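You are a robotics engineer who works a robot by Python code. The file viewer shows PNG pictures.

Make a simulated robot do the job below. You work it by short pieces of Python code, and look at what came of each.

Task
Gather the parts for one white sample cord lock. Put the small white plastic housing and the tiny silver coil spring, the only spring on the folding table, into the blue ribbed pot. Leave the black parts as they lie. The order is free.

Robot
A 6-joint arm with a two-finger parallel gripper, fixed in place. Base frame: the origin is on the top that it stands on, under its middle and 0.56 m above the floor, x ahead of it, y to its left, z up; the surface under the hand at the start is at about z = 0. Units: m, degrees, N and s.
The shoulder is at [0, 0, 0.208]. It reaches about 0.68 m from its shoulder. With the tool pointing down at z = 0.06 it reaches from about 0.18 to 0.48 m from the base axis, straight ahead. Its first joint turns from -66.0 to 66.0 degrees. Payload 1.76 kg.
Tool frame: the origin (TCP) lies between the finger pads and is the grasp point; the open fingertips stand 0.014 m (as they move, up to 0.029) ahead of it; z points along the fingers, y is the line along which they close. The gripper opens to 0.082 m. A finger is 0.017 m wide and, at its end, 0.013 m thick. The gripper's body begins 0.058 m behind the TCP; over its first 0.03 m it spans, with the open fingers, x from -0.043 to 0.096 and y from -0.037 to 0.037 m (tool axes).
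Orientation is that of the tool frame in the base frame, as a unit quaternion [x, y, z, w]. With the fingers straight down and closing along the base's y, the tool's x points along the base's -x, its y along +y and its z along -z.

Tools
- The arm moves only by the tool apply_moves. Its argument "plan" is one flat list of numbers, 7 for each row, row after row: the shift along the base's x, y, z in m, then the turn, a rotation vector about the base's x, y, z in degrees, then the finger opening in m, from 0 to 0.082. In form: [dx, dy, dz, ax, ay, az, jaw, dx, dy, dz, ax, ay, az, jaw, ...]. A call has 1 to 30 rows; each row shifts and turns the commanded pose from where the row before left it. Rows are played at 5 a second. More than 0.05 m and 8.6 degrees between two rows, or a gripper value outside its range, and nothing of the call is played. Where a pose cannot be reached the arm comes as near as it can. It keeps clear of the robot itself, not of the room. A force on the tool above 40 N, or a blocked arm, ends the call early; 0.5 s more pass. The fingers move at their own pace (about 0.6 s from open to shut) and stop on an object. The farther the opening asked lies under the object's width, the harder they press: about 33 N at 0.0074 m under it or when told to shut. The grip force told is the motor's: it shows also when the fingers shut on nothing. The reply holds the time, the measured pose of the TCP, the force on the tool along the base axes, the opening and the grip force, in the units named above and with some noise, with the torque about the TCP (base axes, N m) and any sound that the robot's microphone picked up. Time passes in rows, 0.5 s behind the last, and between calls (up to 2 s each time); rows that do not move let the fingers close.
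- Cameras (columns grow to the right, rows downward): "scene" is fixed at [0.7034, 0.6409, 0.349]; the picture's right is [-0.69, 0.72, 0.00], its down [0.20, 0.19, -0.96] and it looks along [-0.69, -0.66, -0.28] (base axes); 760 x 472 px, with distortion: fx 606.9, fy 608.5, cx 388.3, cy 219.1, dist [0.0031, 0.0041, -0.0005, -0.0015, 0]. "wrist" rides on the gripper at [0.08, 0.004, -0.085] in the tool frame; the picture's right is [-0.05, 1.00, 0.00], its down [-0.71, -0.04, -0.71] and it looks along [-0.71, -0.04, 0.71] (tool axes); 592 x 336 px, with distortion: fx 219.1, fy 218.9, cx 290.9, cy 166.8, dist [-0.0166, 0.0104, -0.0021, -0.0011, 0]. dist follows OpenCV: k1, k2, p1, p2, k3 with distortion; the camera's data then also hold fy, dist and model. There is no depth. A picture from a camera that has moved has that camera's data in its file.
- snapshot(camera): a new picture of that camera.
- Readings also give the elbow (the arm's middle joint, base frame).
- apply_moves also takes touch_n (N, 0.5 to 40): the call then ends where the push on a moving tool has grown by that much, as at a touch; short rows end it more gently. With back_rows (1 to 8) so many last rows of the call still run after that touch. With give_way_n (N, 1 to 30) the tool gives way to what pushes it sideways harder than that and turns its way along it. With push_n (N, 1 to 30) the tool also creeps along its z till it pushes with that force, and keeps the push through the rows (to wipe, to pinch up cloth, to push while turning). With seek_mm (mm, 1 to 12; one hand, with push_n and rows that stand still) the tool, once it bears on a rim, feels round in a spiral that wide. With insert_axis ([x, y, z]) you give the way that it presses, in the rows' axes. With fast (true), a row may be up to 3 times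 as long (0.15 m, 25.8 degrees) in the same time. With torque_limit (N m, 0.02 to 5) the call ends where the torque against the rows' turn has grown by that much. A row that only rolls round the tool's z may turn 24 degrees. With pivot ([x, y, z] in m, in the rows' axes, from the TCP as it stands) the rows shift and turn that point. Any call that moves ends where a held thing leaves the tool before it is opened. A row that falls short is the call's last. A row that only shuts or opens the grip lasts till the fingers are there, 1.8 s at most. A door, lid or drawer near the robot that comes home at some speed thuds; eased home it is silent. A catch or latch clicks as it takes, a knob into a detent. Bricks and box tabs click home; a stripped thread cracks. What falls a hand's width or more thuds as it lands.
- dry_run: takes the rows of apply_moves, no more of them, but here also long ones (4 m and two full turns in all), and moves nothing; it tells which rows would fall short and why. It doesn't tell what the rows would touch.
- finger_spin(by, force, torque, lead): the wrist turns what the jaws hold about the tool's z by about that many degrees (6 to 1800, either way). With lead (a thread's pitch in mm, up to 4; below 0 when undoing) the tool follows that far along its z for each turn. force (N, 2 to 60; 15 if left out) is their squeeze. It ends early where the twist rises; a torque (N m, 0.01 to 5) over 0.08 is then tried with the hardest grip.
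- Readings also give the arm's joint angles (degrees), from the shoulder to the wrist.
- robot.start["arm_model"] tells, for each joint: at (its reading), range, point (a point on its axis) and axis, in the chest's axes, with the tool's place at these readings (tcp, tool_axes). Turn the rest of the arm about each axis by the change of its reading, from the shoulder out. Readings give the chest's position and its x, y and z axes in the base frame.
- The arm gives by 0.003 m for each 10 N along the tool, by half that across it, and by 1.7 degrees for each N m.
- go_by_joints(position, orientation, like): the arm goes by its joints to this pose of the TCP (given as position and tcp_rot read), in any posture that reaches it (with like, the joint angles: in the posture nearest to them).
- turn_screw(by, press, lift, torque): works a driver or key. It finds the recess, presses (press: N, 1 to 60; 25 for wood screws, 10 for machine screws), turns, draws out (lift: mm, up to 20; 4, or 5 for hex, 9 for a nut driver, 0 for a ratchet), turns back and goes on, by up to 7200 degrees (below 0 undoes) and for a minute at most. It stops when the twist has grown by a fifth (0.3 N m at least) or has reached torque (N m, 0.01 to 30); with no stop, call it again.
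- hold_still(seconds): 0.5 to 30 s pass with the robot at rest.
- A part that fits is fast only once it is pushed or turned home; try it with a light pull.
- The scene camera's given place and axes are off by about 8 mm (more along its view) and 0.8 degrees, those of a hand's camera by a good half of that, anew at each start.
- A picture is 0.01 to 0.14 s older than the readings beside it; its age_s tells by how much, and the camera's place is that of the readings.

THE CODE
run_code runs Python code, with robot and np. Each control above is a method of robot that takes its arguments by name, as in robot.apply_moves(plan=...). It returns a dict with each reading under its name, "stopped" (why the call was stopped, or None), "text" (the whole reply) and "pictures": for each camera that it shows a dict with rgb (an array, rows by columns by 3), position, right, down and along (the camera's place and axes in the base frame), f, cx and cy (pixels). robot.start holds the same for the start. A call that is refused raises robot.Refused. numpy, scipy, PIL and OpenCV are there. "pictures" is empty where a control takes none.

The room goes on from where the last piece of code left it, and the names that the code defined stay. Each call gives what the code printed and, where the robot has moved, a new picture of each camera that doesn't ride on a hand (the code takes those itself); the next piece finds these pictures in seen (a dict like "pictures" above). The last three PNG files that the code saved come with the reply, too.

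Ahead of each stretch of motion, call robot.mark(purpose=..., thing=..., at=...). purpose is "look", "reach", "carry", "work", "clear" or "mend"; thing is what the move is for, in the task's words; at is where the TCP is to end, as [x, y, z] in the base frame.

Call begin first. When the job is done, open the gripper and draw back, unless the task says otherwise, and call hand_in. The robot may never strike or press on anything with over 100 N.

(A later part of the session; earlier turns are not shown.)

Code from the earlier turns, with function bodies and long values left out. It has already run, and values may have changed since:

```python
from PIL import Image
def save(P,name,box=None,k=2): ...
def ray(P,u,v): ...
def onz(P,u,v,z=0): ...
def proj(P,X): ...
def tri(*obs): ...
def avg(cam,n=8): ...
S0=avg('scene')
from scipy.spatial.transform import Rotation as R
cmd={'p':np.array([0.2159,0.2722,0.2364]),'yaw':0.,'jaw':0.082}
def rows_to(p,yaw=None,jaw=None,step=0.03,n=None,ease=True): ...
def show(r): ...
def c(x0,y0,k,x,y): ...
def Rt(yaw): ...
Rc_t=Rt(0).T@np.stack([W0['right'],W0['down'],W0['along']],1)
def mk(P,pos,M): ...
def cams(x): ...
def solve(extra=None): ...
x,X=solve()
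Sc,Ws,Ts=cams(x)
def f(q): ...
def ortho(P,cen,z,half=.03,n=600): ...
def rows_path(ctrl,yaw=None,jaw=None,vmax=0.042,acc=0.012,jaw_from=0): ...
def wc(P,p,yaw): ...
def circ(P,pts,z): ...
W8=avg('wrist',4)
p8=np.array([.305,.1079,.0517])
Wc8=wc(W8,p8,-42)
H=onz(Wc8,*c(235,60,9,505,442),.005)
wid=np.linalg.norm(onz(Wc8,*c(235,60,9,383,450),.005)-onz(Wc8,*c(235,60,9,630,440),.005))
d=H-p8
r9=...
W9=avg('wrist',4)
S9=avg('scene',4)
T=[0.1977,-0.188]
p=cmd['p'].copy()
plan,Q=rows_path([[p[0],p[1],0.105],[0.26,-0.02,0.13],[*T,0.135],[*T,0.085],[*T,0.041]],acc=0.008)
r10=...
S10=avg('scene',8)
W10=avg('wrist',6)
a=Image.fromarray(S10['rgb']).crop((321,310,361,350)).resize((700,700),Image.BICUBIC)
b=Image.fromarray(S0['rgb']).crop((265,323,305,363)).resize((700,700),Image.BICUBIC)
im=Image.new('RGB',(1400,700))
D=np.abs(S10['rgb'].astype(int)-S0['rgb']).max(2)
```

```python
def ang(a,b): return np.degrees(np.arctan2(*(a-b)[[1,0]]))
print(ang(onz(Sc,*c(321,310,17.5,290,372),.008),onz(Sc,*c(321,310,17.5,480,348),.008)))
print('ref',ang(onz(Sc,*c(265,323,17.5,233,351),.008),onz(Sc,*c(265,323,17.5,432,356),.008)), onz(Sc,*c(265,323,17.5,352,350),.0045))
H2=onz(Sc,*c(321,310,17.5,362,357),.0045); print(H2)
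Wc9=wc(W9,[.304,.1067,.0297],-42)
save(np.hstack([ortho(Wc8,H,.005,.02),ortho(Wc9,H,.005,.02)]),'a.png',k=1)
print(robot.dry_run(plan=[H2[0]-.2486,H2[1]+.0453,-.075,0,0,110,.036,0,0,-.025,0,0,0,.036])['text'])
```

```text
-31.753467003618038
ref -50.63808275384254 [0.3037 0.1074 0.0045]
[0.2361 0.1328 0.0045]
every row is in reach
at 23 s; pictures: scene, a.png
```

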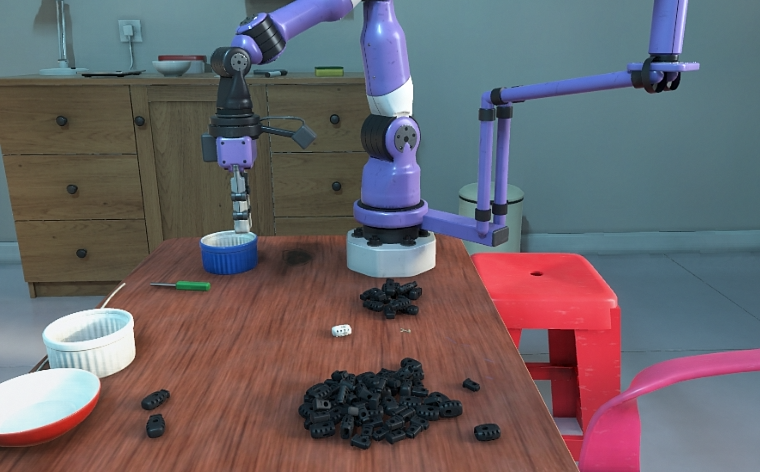

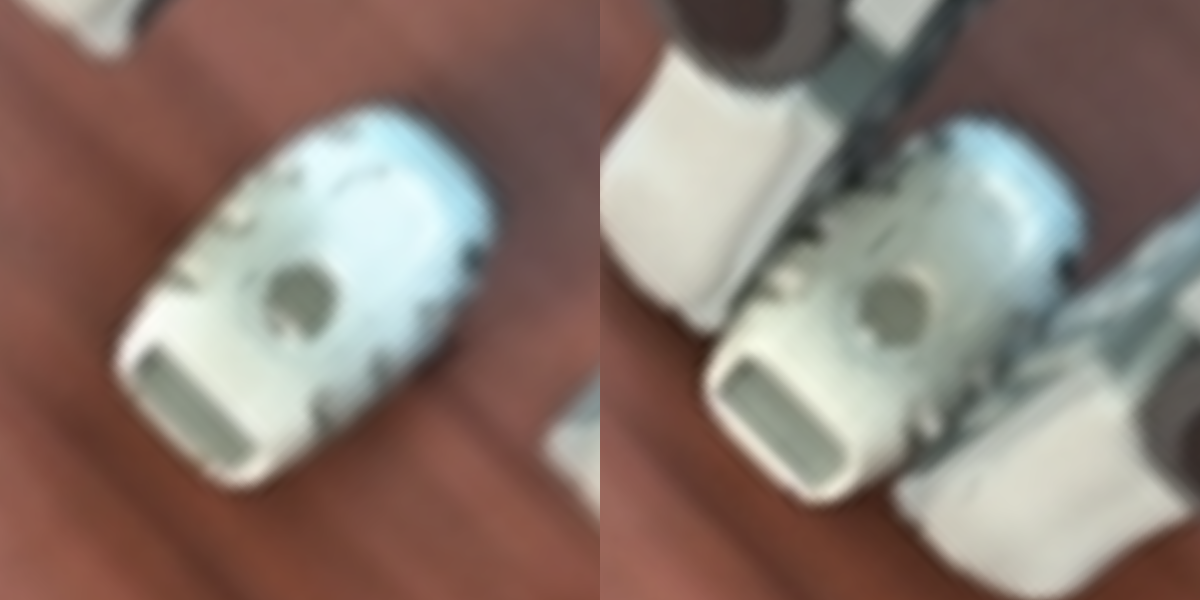

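```python
cmd.update(p=np.array([.2486,-.0453,.1297]),yaw=-42,jaw=0.036)
def with_yaw(plan,dyaw,skip0=0,skip1=0):
    A=np.array(plan).reshape(-1,7); n=len(A)-skip0-skip1
    w=np.minimum(1,.55*np.minimum(np.arange(n)+1,np.arange(n)[::-1]+1)); A[:,5]=0; A[skip0:skip0+n,5]=dyaw*w/w.sum()
    cmd['yaw']+=dyaw; print('rows',len(A),'max turn',np.abs(A[:,5]).max())
    return [float(a) for a in A.ravel()]
plan,Q=rows_path([[H2[0],H2[1],0.125],[H2[0],H2[1],0.052]],vmax=0.0165); plan=with_yaw(plan,106)
robot.mark(purpose='mend',thing='white plastic housing',at=[float(H2[0]),float(H2[1]),0.029])
r11=robot.apply_moves(plan=plan); print(r11['text'])
W11=avg('wrist',4);S11=avg('scene',4)
pc=W11['position']-Rt(64)@np.array([.08,.004,-.085]); print(pc)
p11=(pc+np.array(r11['position']))/2; Wc11=wc(W11,p11,64)
save(W11,'a.png',k=2.5); save(S11,'b.png',(295,270,385,360),9); save(ortho(Wc11,p11,.005,.02,800),'c.png',k=1)
```

```text
rows 15 max turn 7.5177304964539
time: 26.2
position: [0.2346, 0.1319, 0.0507]
tcp_rot: [-0.532, 0.847, -0.002, -0.005]
wrist_force: [-0.1, -0.4, 0.1]
torque: [-0.02, -0.03, 0.03]
grip_width: 0.0356
grip_force: 0.1
joint angles: [-29.5, 17.2, 0.0, 123.2, 0.2, 40.2, -34.8]
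elbow: [0.0796, 0.0452, 0.4216]
joints allow a turn about the tool's z of: [200.0, -130.0]
chest position: [-0.0013, 0.0001, 0.2078]
chest axes: [[1.0, 0.0, 0.0], [0.0, 1.0, 0.0], [0.0, 0.0, 1.0]]
[0.2358 0.1311 0.0499]
at 26 s; pictures: scene, a.png, b.png, c.png
```

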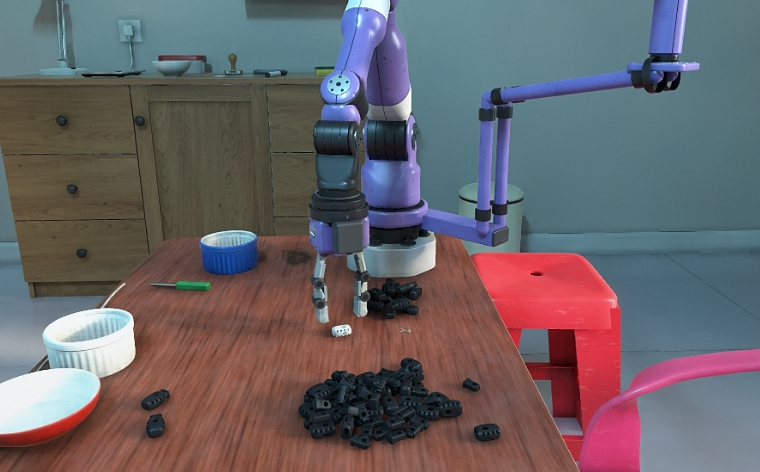

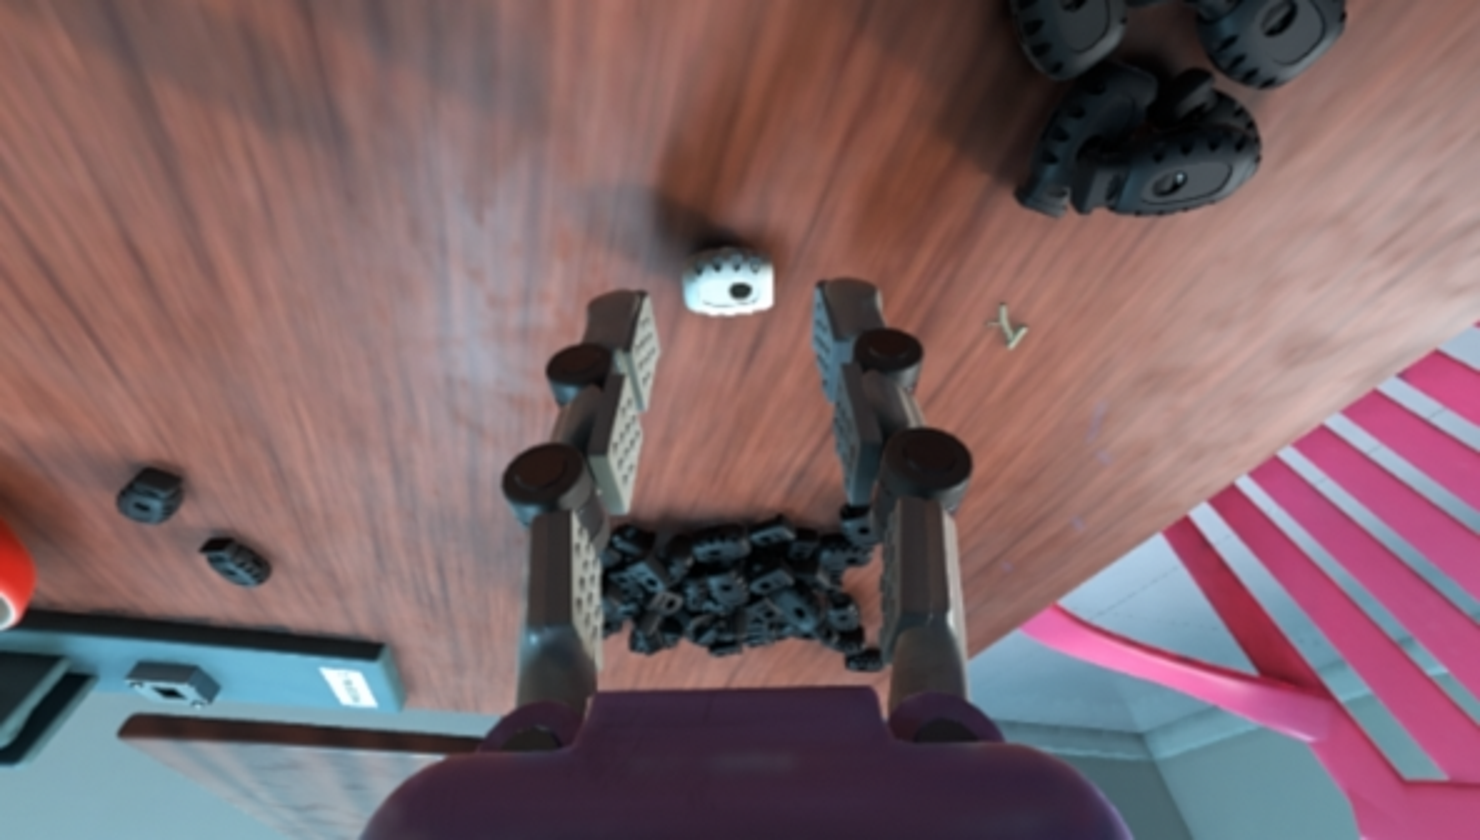

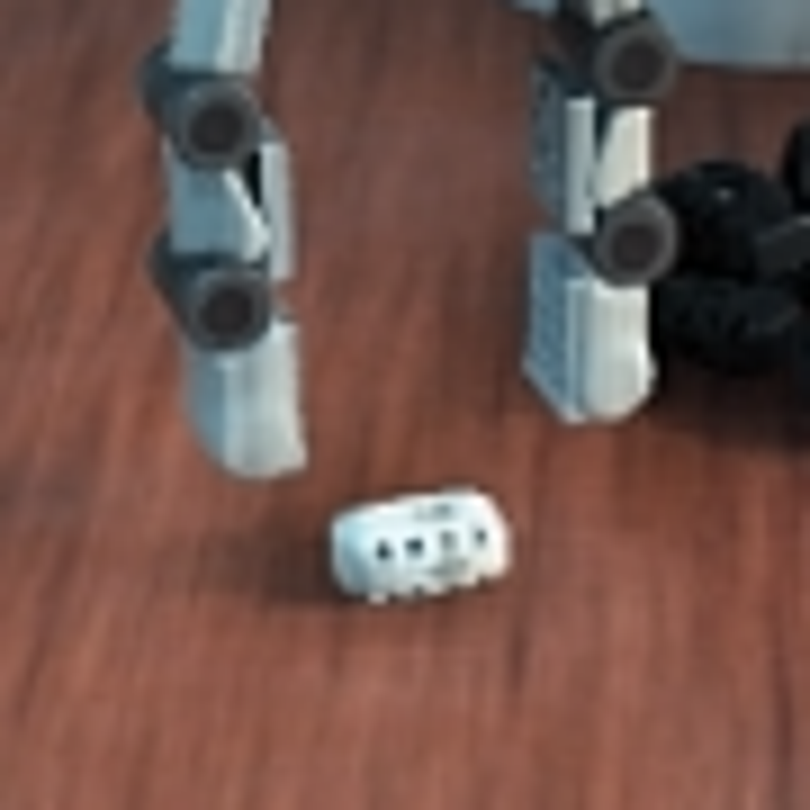

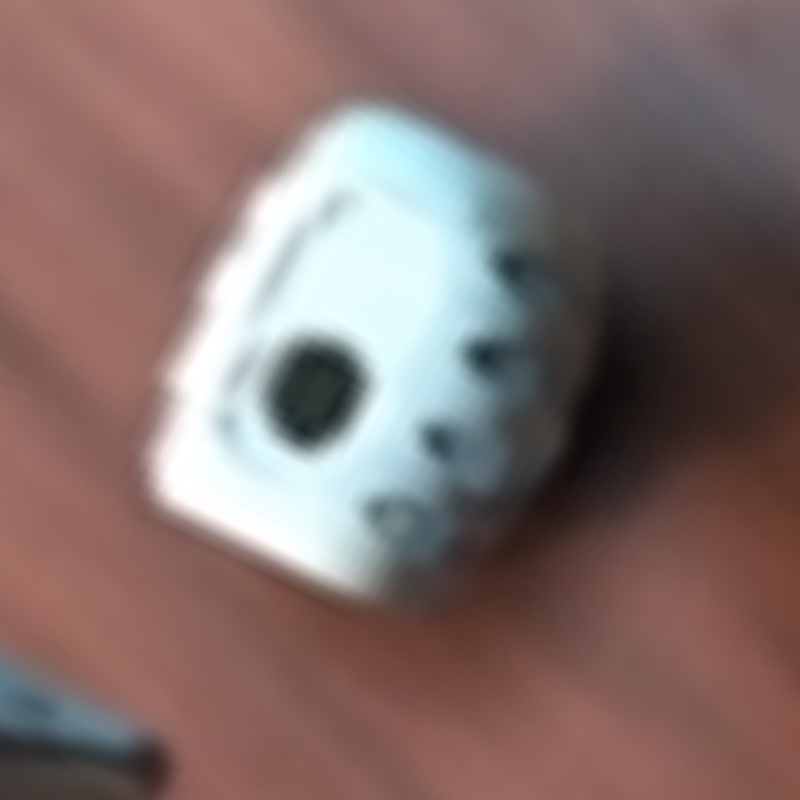

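```python
Rcur=R.from_quat(r11['tcp_rot']); fix=(R.from_matrix(Rt(64))*Rcur.inv()); rv=fix.as_rotvec(degrees=True); print(rv)
d=fix.inv().apply([0.00225,0.00125,-0.0453]); print(d)
A=np.array(rows_to(cmd['p']+[d[0],d[1],-0.0208],n=3)).reshape(-1,7); A[:,3:6]=rv/3
r12=robot.apply_moves(plan=[float(a) for a in A.ravel()]); show(r12)
if r12['stopped'] is None:
    cmd['jaw']=0.016
    r12=robot.apply_moves(plan=[0,0,0,0,0,0,0.016]); print(r12['text'])
W12=avg('wrist',4);S12=avg('scene',4)
save(W12,'a.png',(235,60,355,180),9); save(S12,'b.png',(295,270,385,360),9)
```

```text
[ 0.4979 -0.3644 -0.2658]
[ 0.002   0.0009 -0.0453]
{'stopped': None, 'time': 27.1, 'position': [0.2368, 0.1334, 0.03], 'tcp_rot': [-0.53, 0.848, 0.0, 0.0], 'wrist_force': [0.8, -0.4, -0.2], 'grip_width': 0.0356, 'grip_force': 0.1}
time: 28.5
position: [0.2367, 0.1332, 0.0303]
tcp_rot: [-0.528, 0.849, 0.003, 0.001]
wrist_force: [-0.7, -0.5, -0.5]
mean force: [-0.03, -0.11, 0.02]
torque: [0.04, -0.01, -0.01]
grip_width: 0.0221
grip_force: 19.8
joint angles: [-29.0, 20.9, 0.0, 123.6, -0.4, 35.2, -34.5]
elbow: [0.0939, 0.052, 0.4128]
joints allow a turn about the tool's z of: [200.0, -130.0]
chest position: [-0.0013, 0.0001, 0.2078]
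chest axes: [[1.0, 0.0, 0.0], [0.0, 1.0, 0.0], [0.0, 0.0, 1.0]]
at 29 s; pictures: scene, a.png, b.png
```

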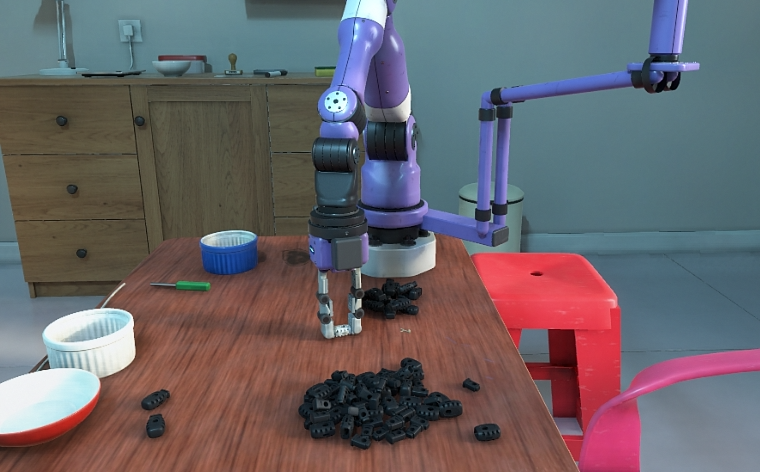

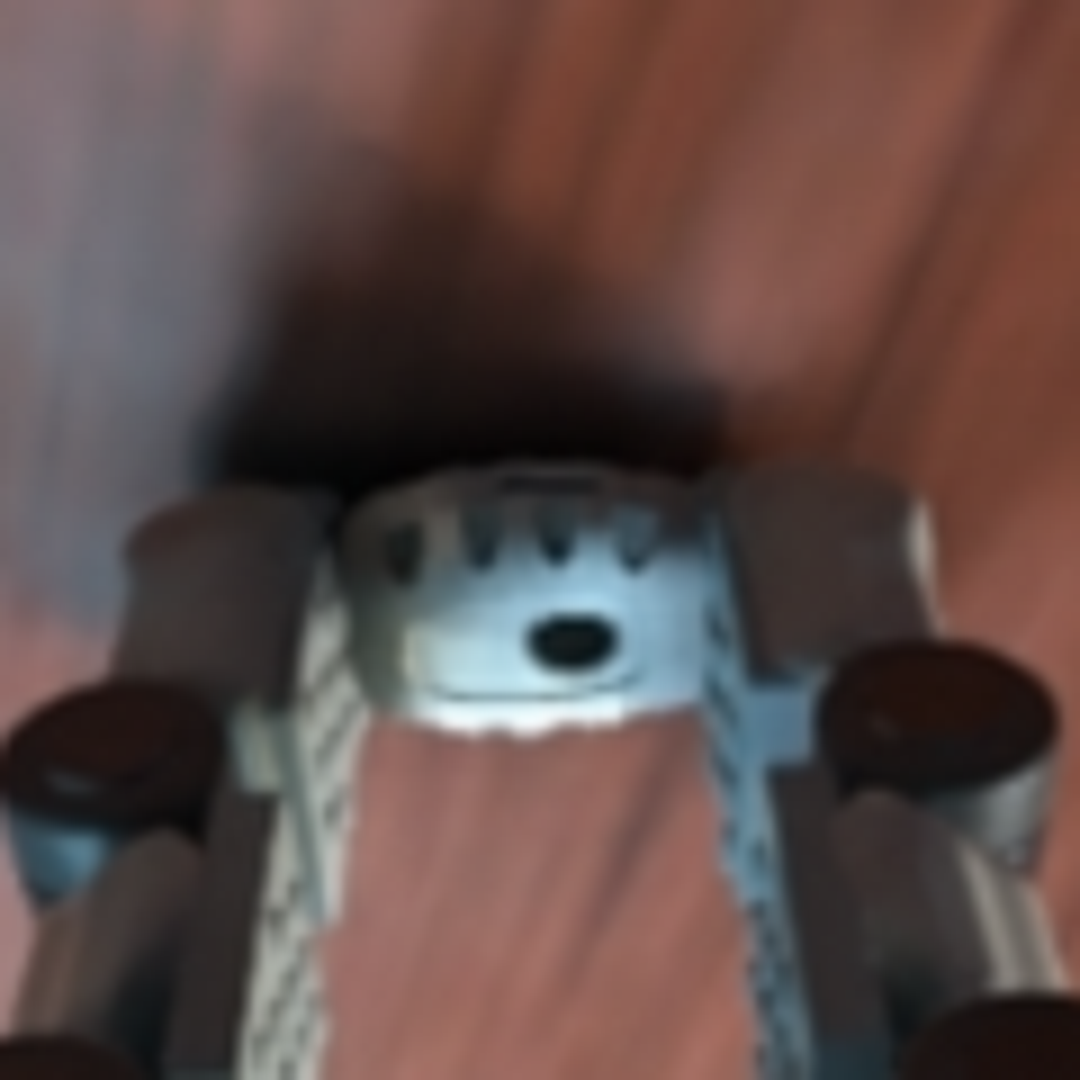

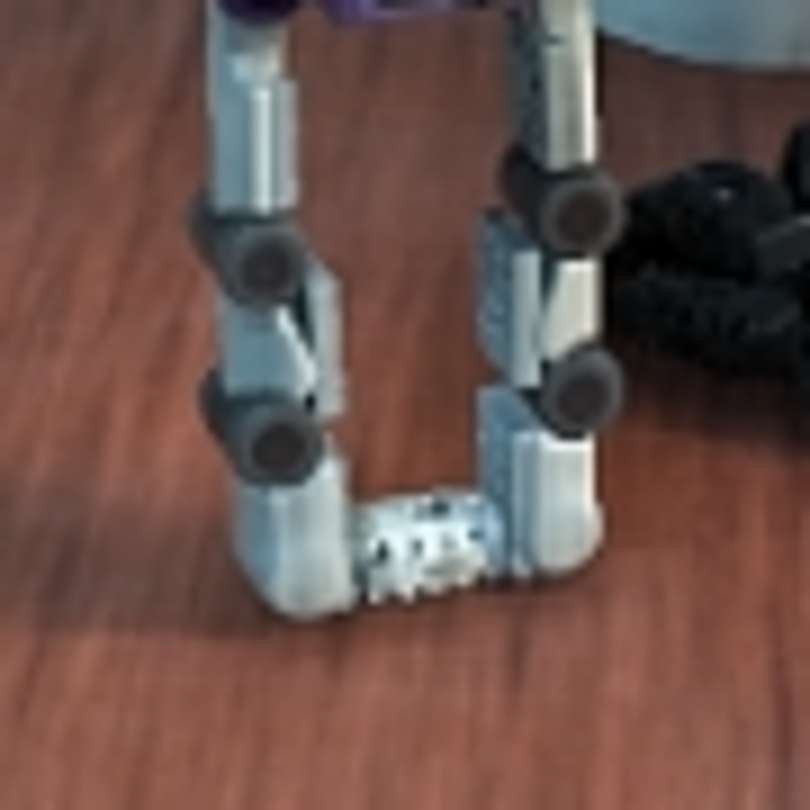

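```python
cmd['p']=np.array([.237,.1333,.0303])
T=[0.1898+0.743*0.007,-0.1808-0.669*0.007]
robot.mark(purpose='carry',thing='white plastic housing',at=[*T,0.0375])
r13=robot.apply_moves(plan=rows_to([.237,.1333,.050],n=3)); print(r13['text'])
W13=avg('wrist',4);S13=avg('scene',4)
save(W13,'a.png',(235,60,355,180),9); save(S13,'b.png',(295,270,385,360),9)
```

```text
time: 29.6
position: [0.2375, 0.1323, 0.0506]
tcp_rot: [-0.528, 0.849, 0.003, 0.002]
wrist_force: [-0.4, 0.1, 0.1]
torque: [-0.01, 0.01, -0.01]
grip_width: 0.0221
grip_force: 19.4
joint angles: [-28.8, 17.2, 0.0, 123.0, -0.5, 39.5, -34.6]
elbow: [0.0828, 0.044, 0.4229]
joints allow a turn about the tool's z of: [200.0, -130.0]
chest position: [-0.0013, 0.0001, 0.2078]
chest axes: [[1.0, 0.0, 0.0], [0.0, 1.0, 0.0], [0.0, 0.0, 1.0]]
at 30 s; pictures: scene, a.png, b.png
```

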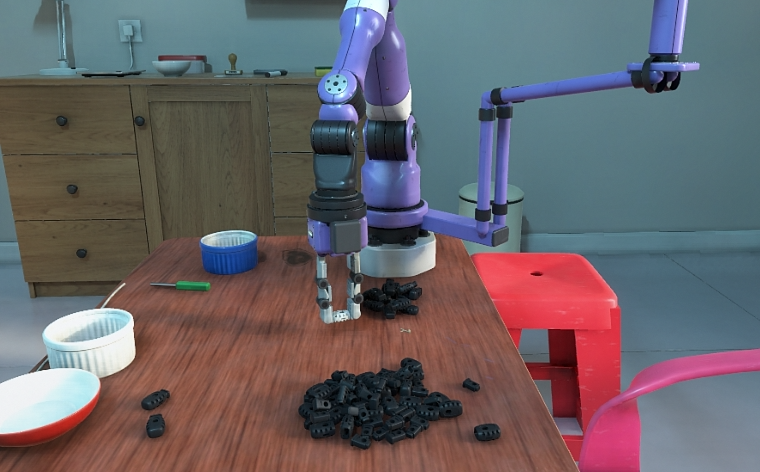

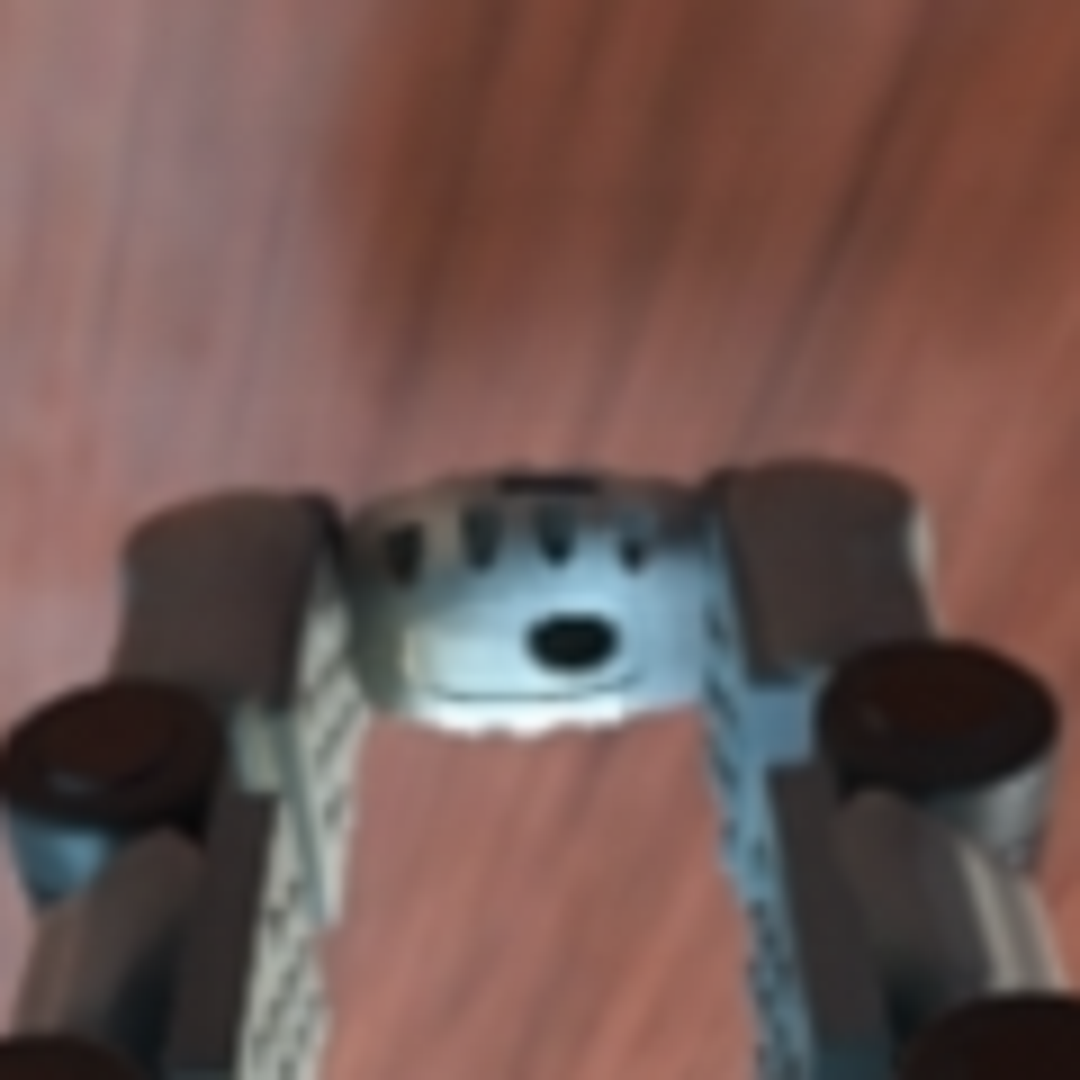

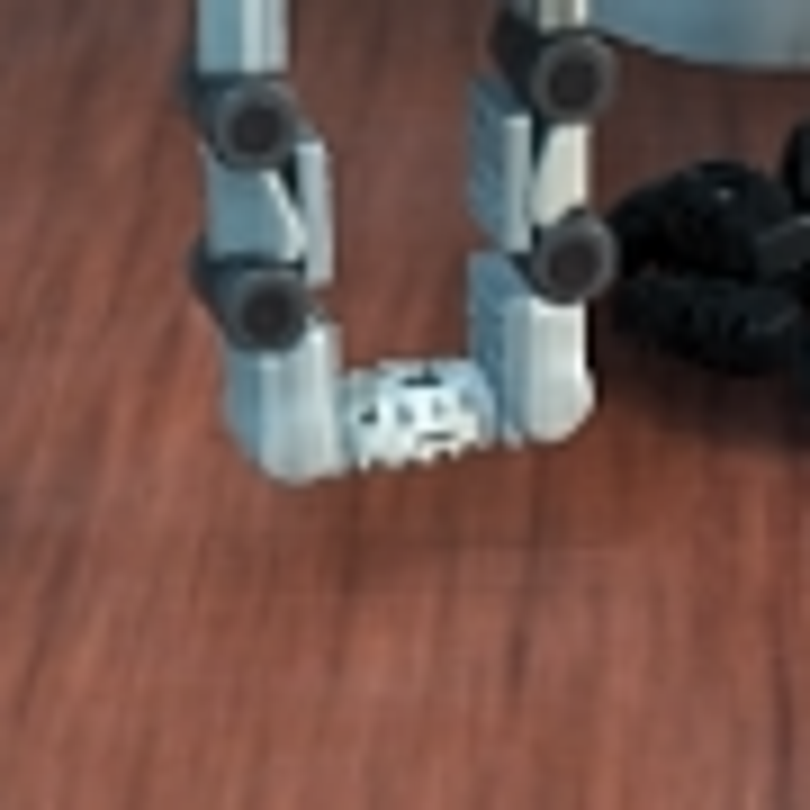

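```python
plan,Q=rows_path([[0.25,0.04,0.072],[0.228,-0.09,0.104],[*T,0.099]],vmax=0.025,acc=0.007); plan=with_yaw(plan,-106); print(Q)
r14=robot.apply_moves(plan=plan); print(r14['text'])
W14=avg('wrist',4)
pc=W14['position']-Rt(-42)@np.array([.08,.004,-.085]); print(pc)
save(W14,'a.png',k=2.5)
```

```text
rows 17 max turn 6.583850931677018
[[ 0.237   0.1333  0.05  ]
 [ 0.2375  0.1294  0.0509]
 [ 0.2389  0.1189  0.0534]
 [ 0.2408  0.1019  0.0574]
 [ 0.2427  0.0785  0.063 ]
 [ 0.2438  0.055   0.0686]
 [ 0.244   0.0315  0.0743]
 [ 0.2429  0.008   0.0799]
 [ 0.2405 -0.0154  0.0856]
 [ 0.2365 -0.0386  0.091 ]
 [ 0.2316 -0.0619  0.095 ]
 [ 0.2258 -0.0852  0.0978]
 [ 0.2195 -0.1085  0.0994]
 [ 0.2126 -0.1316  0.1001]
 [ 0.2053 -0.1547  0.1001]
 [ 0.1998 -0.1714  0.0996]
 [ 0.1963 -0.1816  0.0992]
 [ 0.195  -0.1855  0.099 ]]
time: 33.5
position: [0.1973, -0.1875, 0.1002]
tcp_rot: [0.36, 0.933, -0.002, 0.004]
wrist_force: [0.1, -0.3, -0.7]
torque: [0.01, -0.03, -0.03]
grip_width: 0.0221
grip_force: 20.1
joint angles: [43.5, 9.1, 0.0, 120.0, 0.2, 50.4, -1.6]
elbow: [0.0438, -0.0427, 0.4294]
joints allow a turn about the tool's z of: [170.0, -170.0]
chest position: [-0.0013, 0.0001, 0.2078]
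chest axes: [[1.0, 0.0, 0.0], [0.0, 1.0, 0.0], [0.0, 0.0, 1.0]]
[ 0.1976 -0.1868  0.0971]
at 33 s; pictures: scene, a.png
```

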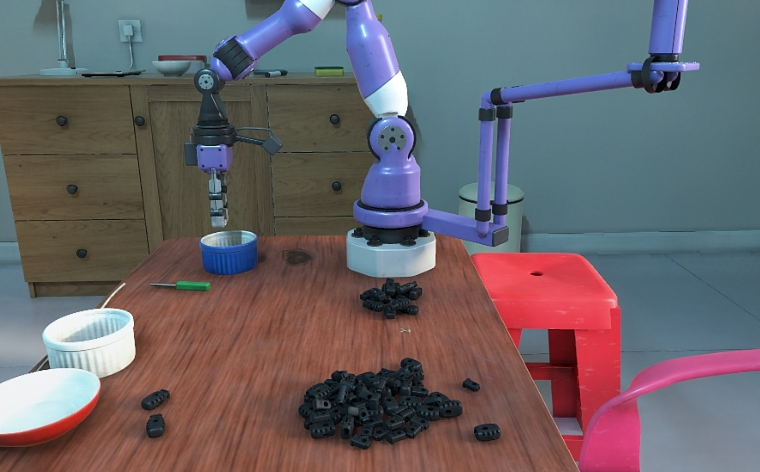

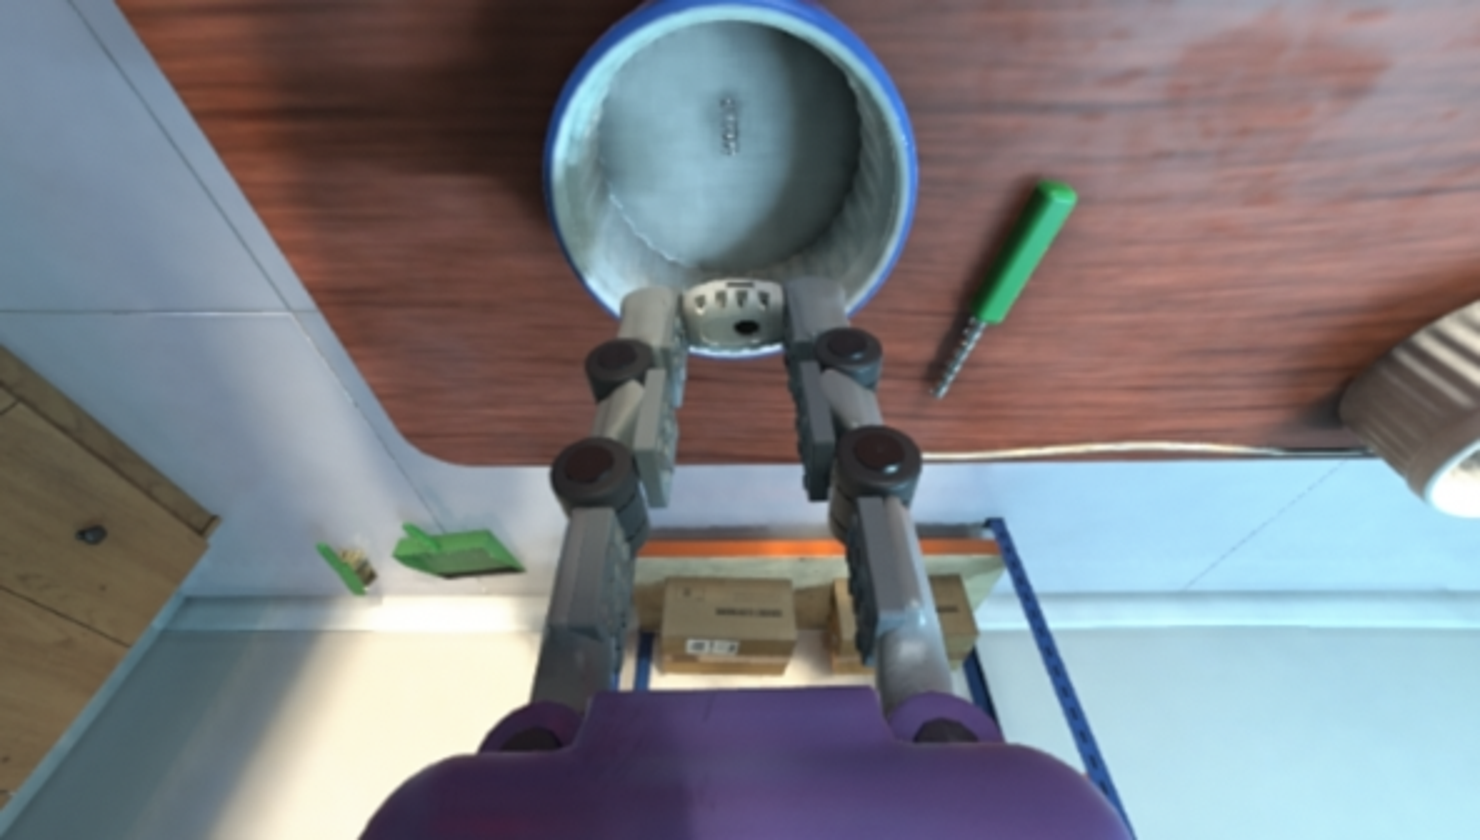

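```python
p14=np.array([.1974,-.1872,.0987]); M=R.from_quat(r14['tcp_rot']).as_matrix()
Wc14=mk(W14,p14+M@(np.array([.08,.004,-.085])+x[6:9]),M@R.from_rotvec(x[9:12]).as_matrix()@Rc_t)
rimc=circ(Wc14,[(553,175),(578,85),(640,25),(725,3),(810,20),(872,80),(906,175),(885,255),(735,354),(590,280)],.0466); print(rimc)
sp=onz(Wc14,*c(0,0,2.5,729,127),.0095); print('spring',sp)
d=rimc[0][:2]+0.007*np.array([.743,-.669])-p14[:2]; print(d); assert np.linalg.norm(d)<.005
cmd['p']=p14.copy(); t=p14[:2]+d
plan,Q=rows_path([[*t,0.088],[*t,0.0415]],acc=0.007)
r15=robot.apply_moves(plan=plan); show(r15)
if r15['stopped'] is None:
    r15=robot.apply_moves(plan=[0,0,-0.0014,0,0,0,0.016]*5,touch_n=2.5); print(r15['text'])
W15=avg('wrist',4)
save(W15,'a.png',(160,20,430,280),4)
```

```text
(array([ 0.188 , -0.1792,  0.0417]), np.float64(0.0009150670500321645))
spring [ 0.1822 -0.1732  0.0095]
[-0.0042  0.0034]
Traceback (most recent call last):
  File "code26", line 6, in <module>
    d=rimc[0][:2]+0.007*np.array([.743,-.669])-p14[:2]; print(d); assert np.linalg.norm(d)<.005
                                                                         ^^^^^^^^^^^^^^^^^^^^^^
AssertionError
at 33 s; pictures: none, as the robot has not moved
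```

```python
cmd['p']=p14.copy(); t=p14[:2]+[-0.0025,0.002]
plan,Q=rows_path([[*t,0.088],[*t,0.0415]],acc=0.007)
r15=robot.apply_moves(plan=plan); show(r15)
if r15['stopped'] is None:
    r15=robot.apply_moves(plan=[0,0,-0.0014,0,0,0,0.016]*5,touch_n=2.5); print(r15['text'])
W15=avg('wrist',4)
save(W15,'a.png',(160,20,430,280),4)
```

```text
{'stopped': None, 'time': 35.1, 'position': [0.1947, -0.1852, 0.0412], 'tcp_rot': [0.358, 0.934, -0.003, 0.003], 'wrist_force': [0.2, 0.3, -0.5], 'grip_width': 0.0221, 'grip_force': 19.4}
time: 36.5
position: [0.1933, -0.1833, 0.0381]
tcp_rot: [0.358, 0.934, -0.003, 0.003]
wrist_force: [0.7, 0.8, 1.8]
torque: [0.06, 0.01, 0.01]
grip_width: 0.0221
grip_force: 19.2
joint angles: [43.4, 18.4, 0.0, 125.1, 0.2, 36.0, -1.5]
elbow: [0.0705, -0.0686, 0.4189]
joints allow a turn about the tool's z of: [170.0, -170.0]
chest position: [-0.0013, 0.0001, 0.2078]
chest axes: [[1.0, 0.0, 0.0], [0.0, 1.0, 0.0], [0.0, 0.0, 1.0]]
stopped in row 5: the force on the tool changed by as much as was asked; the commanded pose now lies on the row's line, as far along as the tool got
at 36 s; pictures: scene, a.png
```

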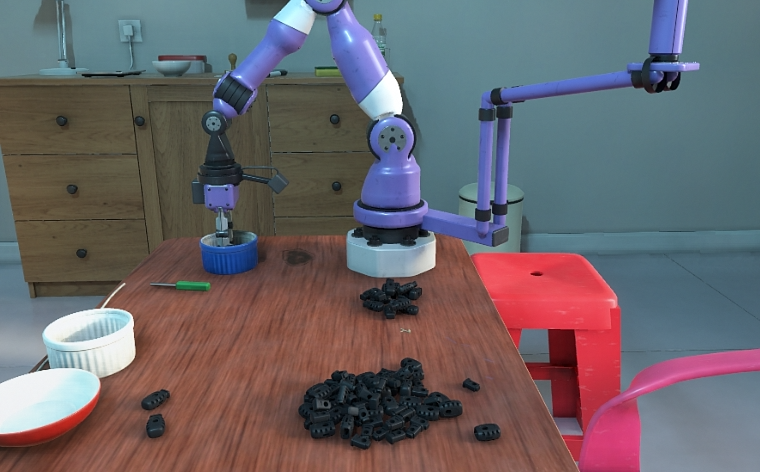

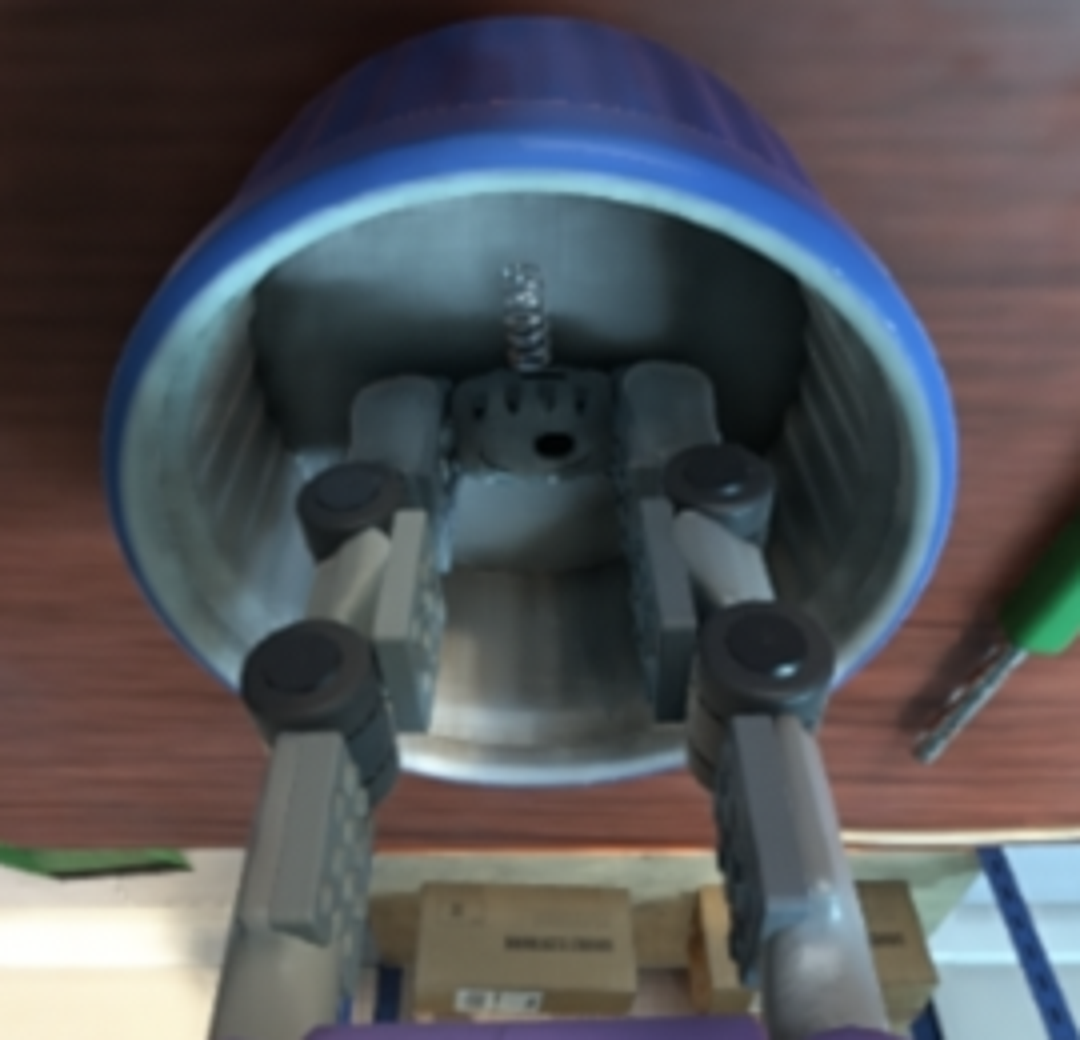

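```python
robot.mark(purpose='clear',thing='white plastic housing',at=[0.194,-0.184,0.165])
r16=robot.apply_moves(plan=[0,0,0,0,0,0,0.028]); show(r16)
if r16['stopped'] is None and r16['grip_width']>0.025:
    cmd.update(p=np.array([.194,-.184,.0375]),jaw=0.028)
    plan,Q=rows_path([[.194,-.184,.1],[.194,-.184,.165]],jaw=0.082,acc=0.008,jaw_from=0.062); print(np.array(plan).reshape(-1,7))
    r16=robot.apply_moves(plan=plan); print(r16['text'])
W16=avg('wrist',5); S16=avg('scene',6)
save(W16,'a.png',(190,0,400,140),6)
D=np.abs(S16['rgb'].astype(int)-S0['rgb']).max(2); save(np.clip(D*4,0,255).astype(np.uint8),'c.png',(0,220,600,472),2.5)
```

```text
{'stopped': None, 'time': 37.4, 'position': [0.1933, -0.1833, 0.0381], 'tcp_rot': [0.358, 0.934, -0.003, 0.003], 'wrist_force': [-0.3, 0.1, -0.9], 'grip_width': 0.0285, 'grip_force': 0.1}
[[0.     0.     0.0046 0.     0.     0.     0.028 ]
 [0.     0.     0.0121 0.     0.     0.     0.028 ]
 [0.     0.     0.0197 0.     0.     0.     0.028 ]
 [0.     0.     0.0273 0.     0.     0.     0.028 ]
 [0.     0.     0.0273 0.     0.     0.     0.082 ]
 [0.     0.     0.0197 0.     0.     0.     0.082 ]
 [0.     0.     0.0121 0.     0.     0.     0.082 ]
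 [0.     0.     0.0046 0.     0.     0.     0.082 ]]
time: 39.3
position: [0.1927, -0.1855, 0.1662]
tcp_rot: [0.358, 0.934, -0.002, 0.003]
wrist_force: [-0.3, -1.0, 0.3]
torque: [-0.02, 0.02, -0.01]
grip_width: 0.0824
grip_force: 0.0
joint angles: [43.9, 0.4, 0.0, 113.3, 0.2, 65.7, -2.2]
elbow: [0.0198, -0.0216, 0.4378]
joints allow a turn about the tool's z of: [170.0, -170.0]
chest position: [-0.0013, 0.0001, 0.2078]
chest axes: [[1.0, 0.0, 0.0], [0.0, 1.0, 0.0], [0.0, 0.0, 1.0]]
at 39 s; pictures: scene, a.png, c.png
```

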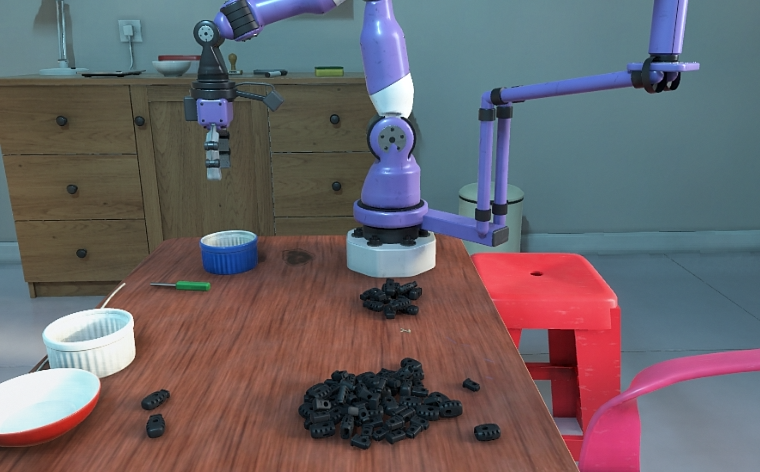

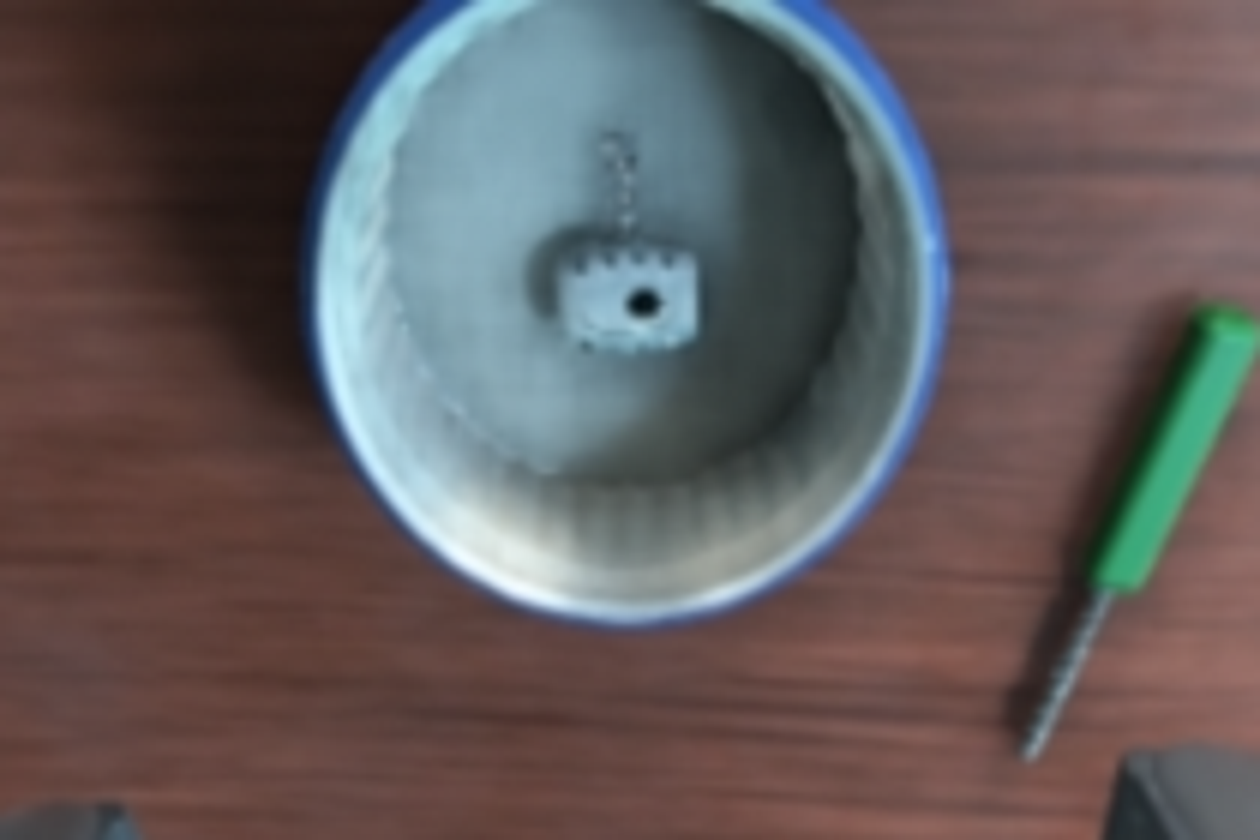

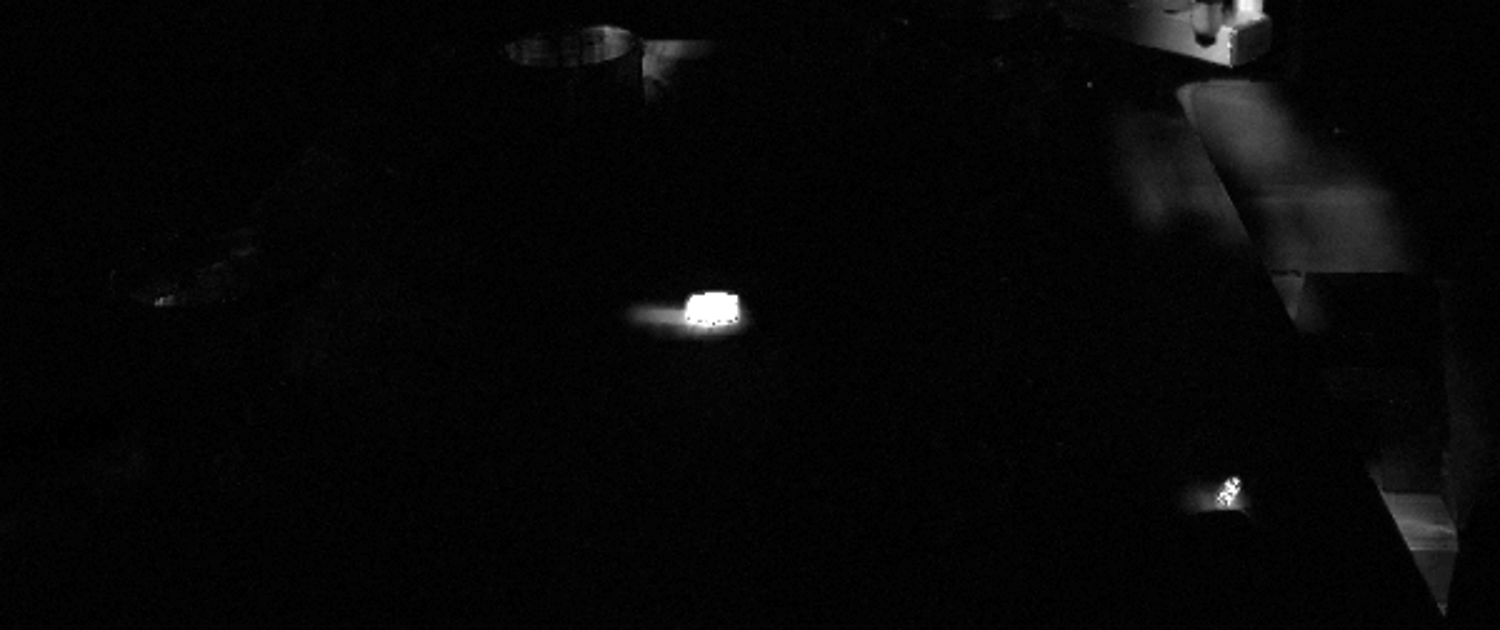

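Request:
hand_in()

```text
Handed in.
```

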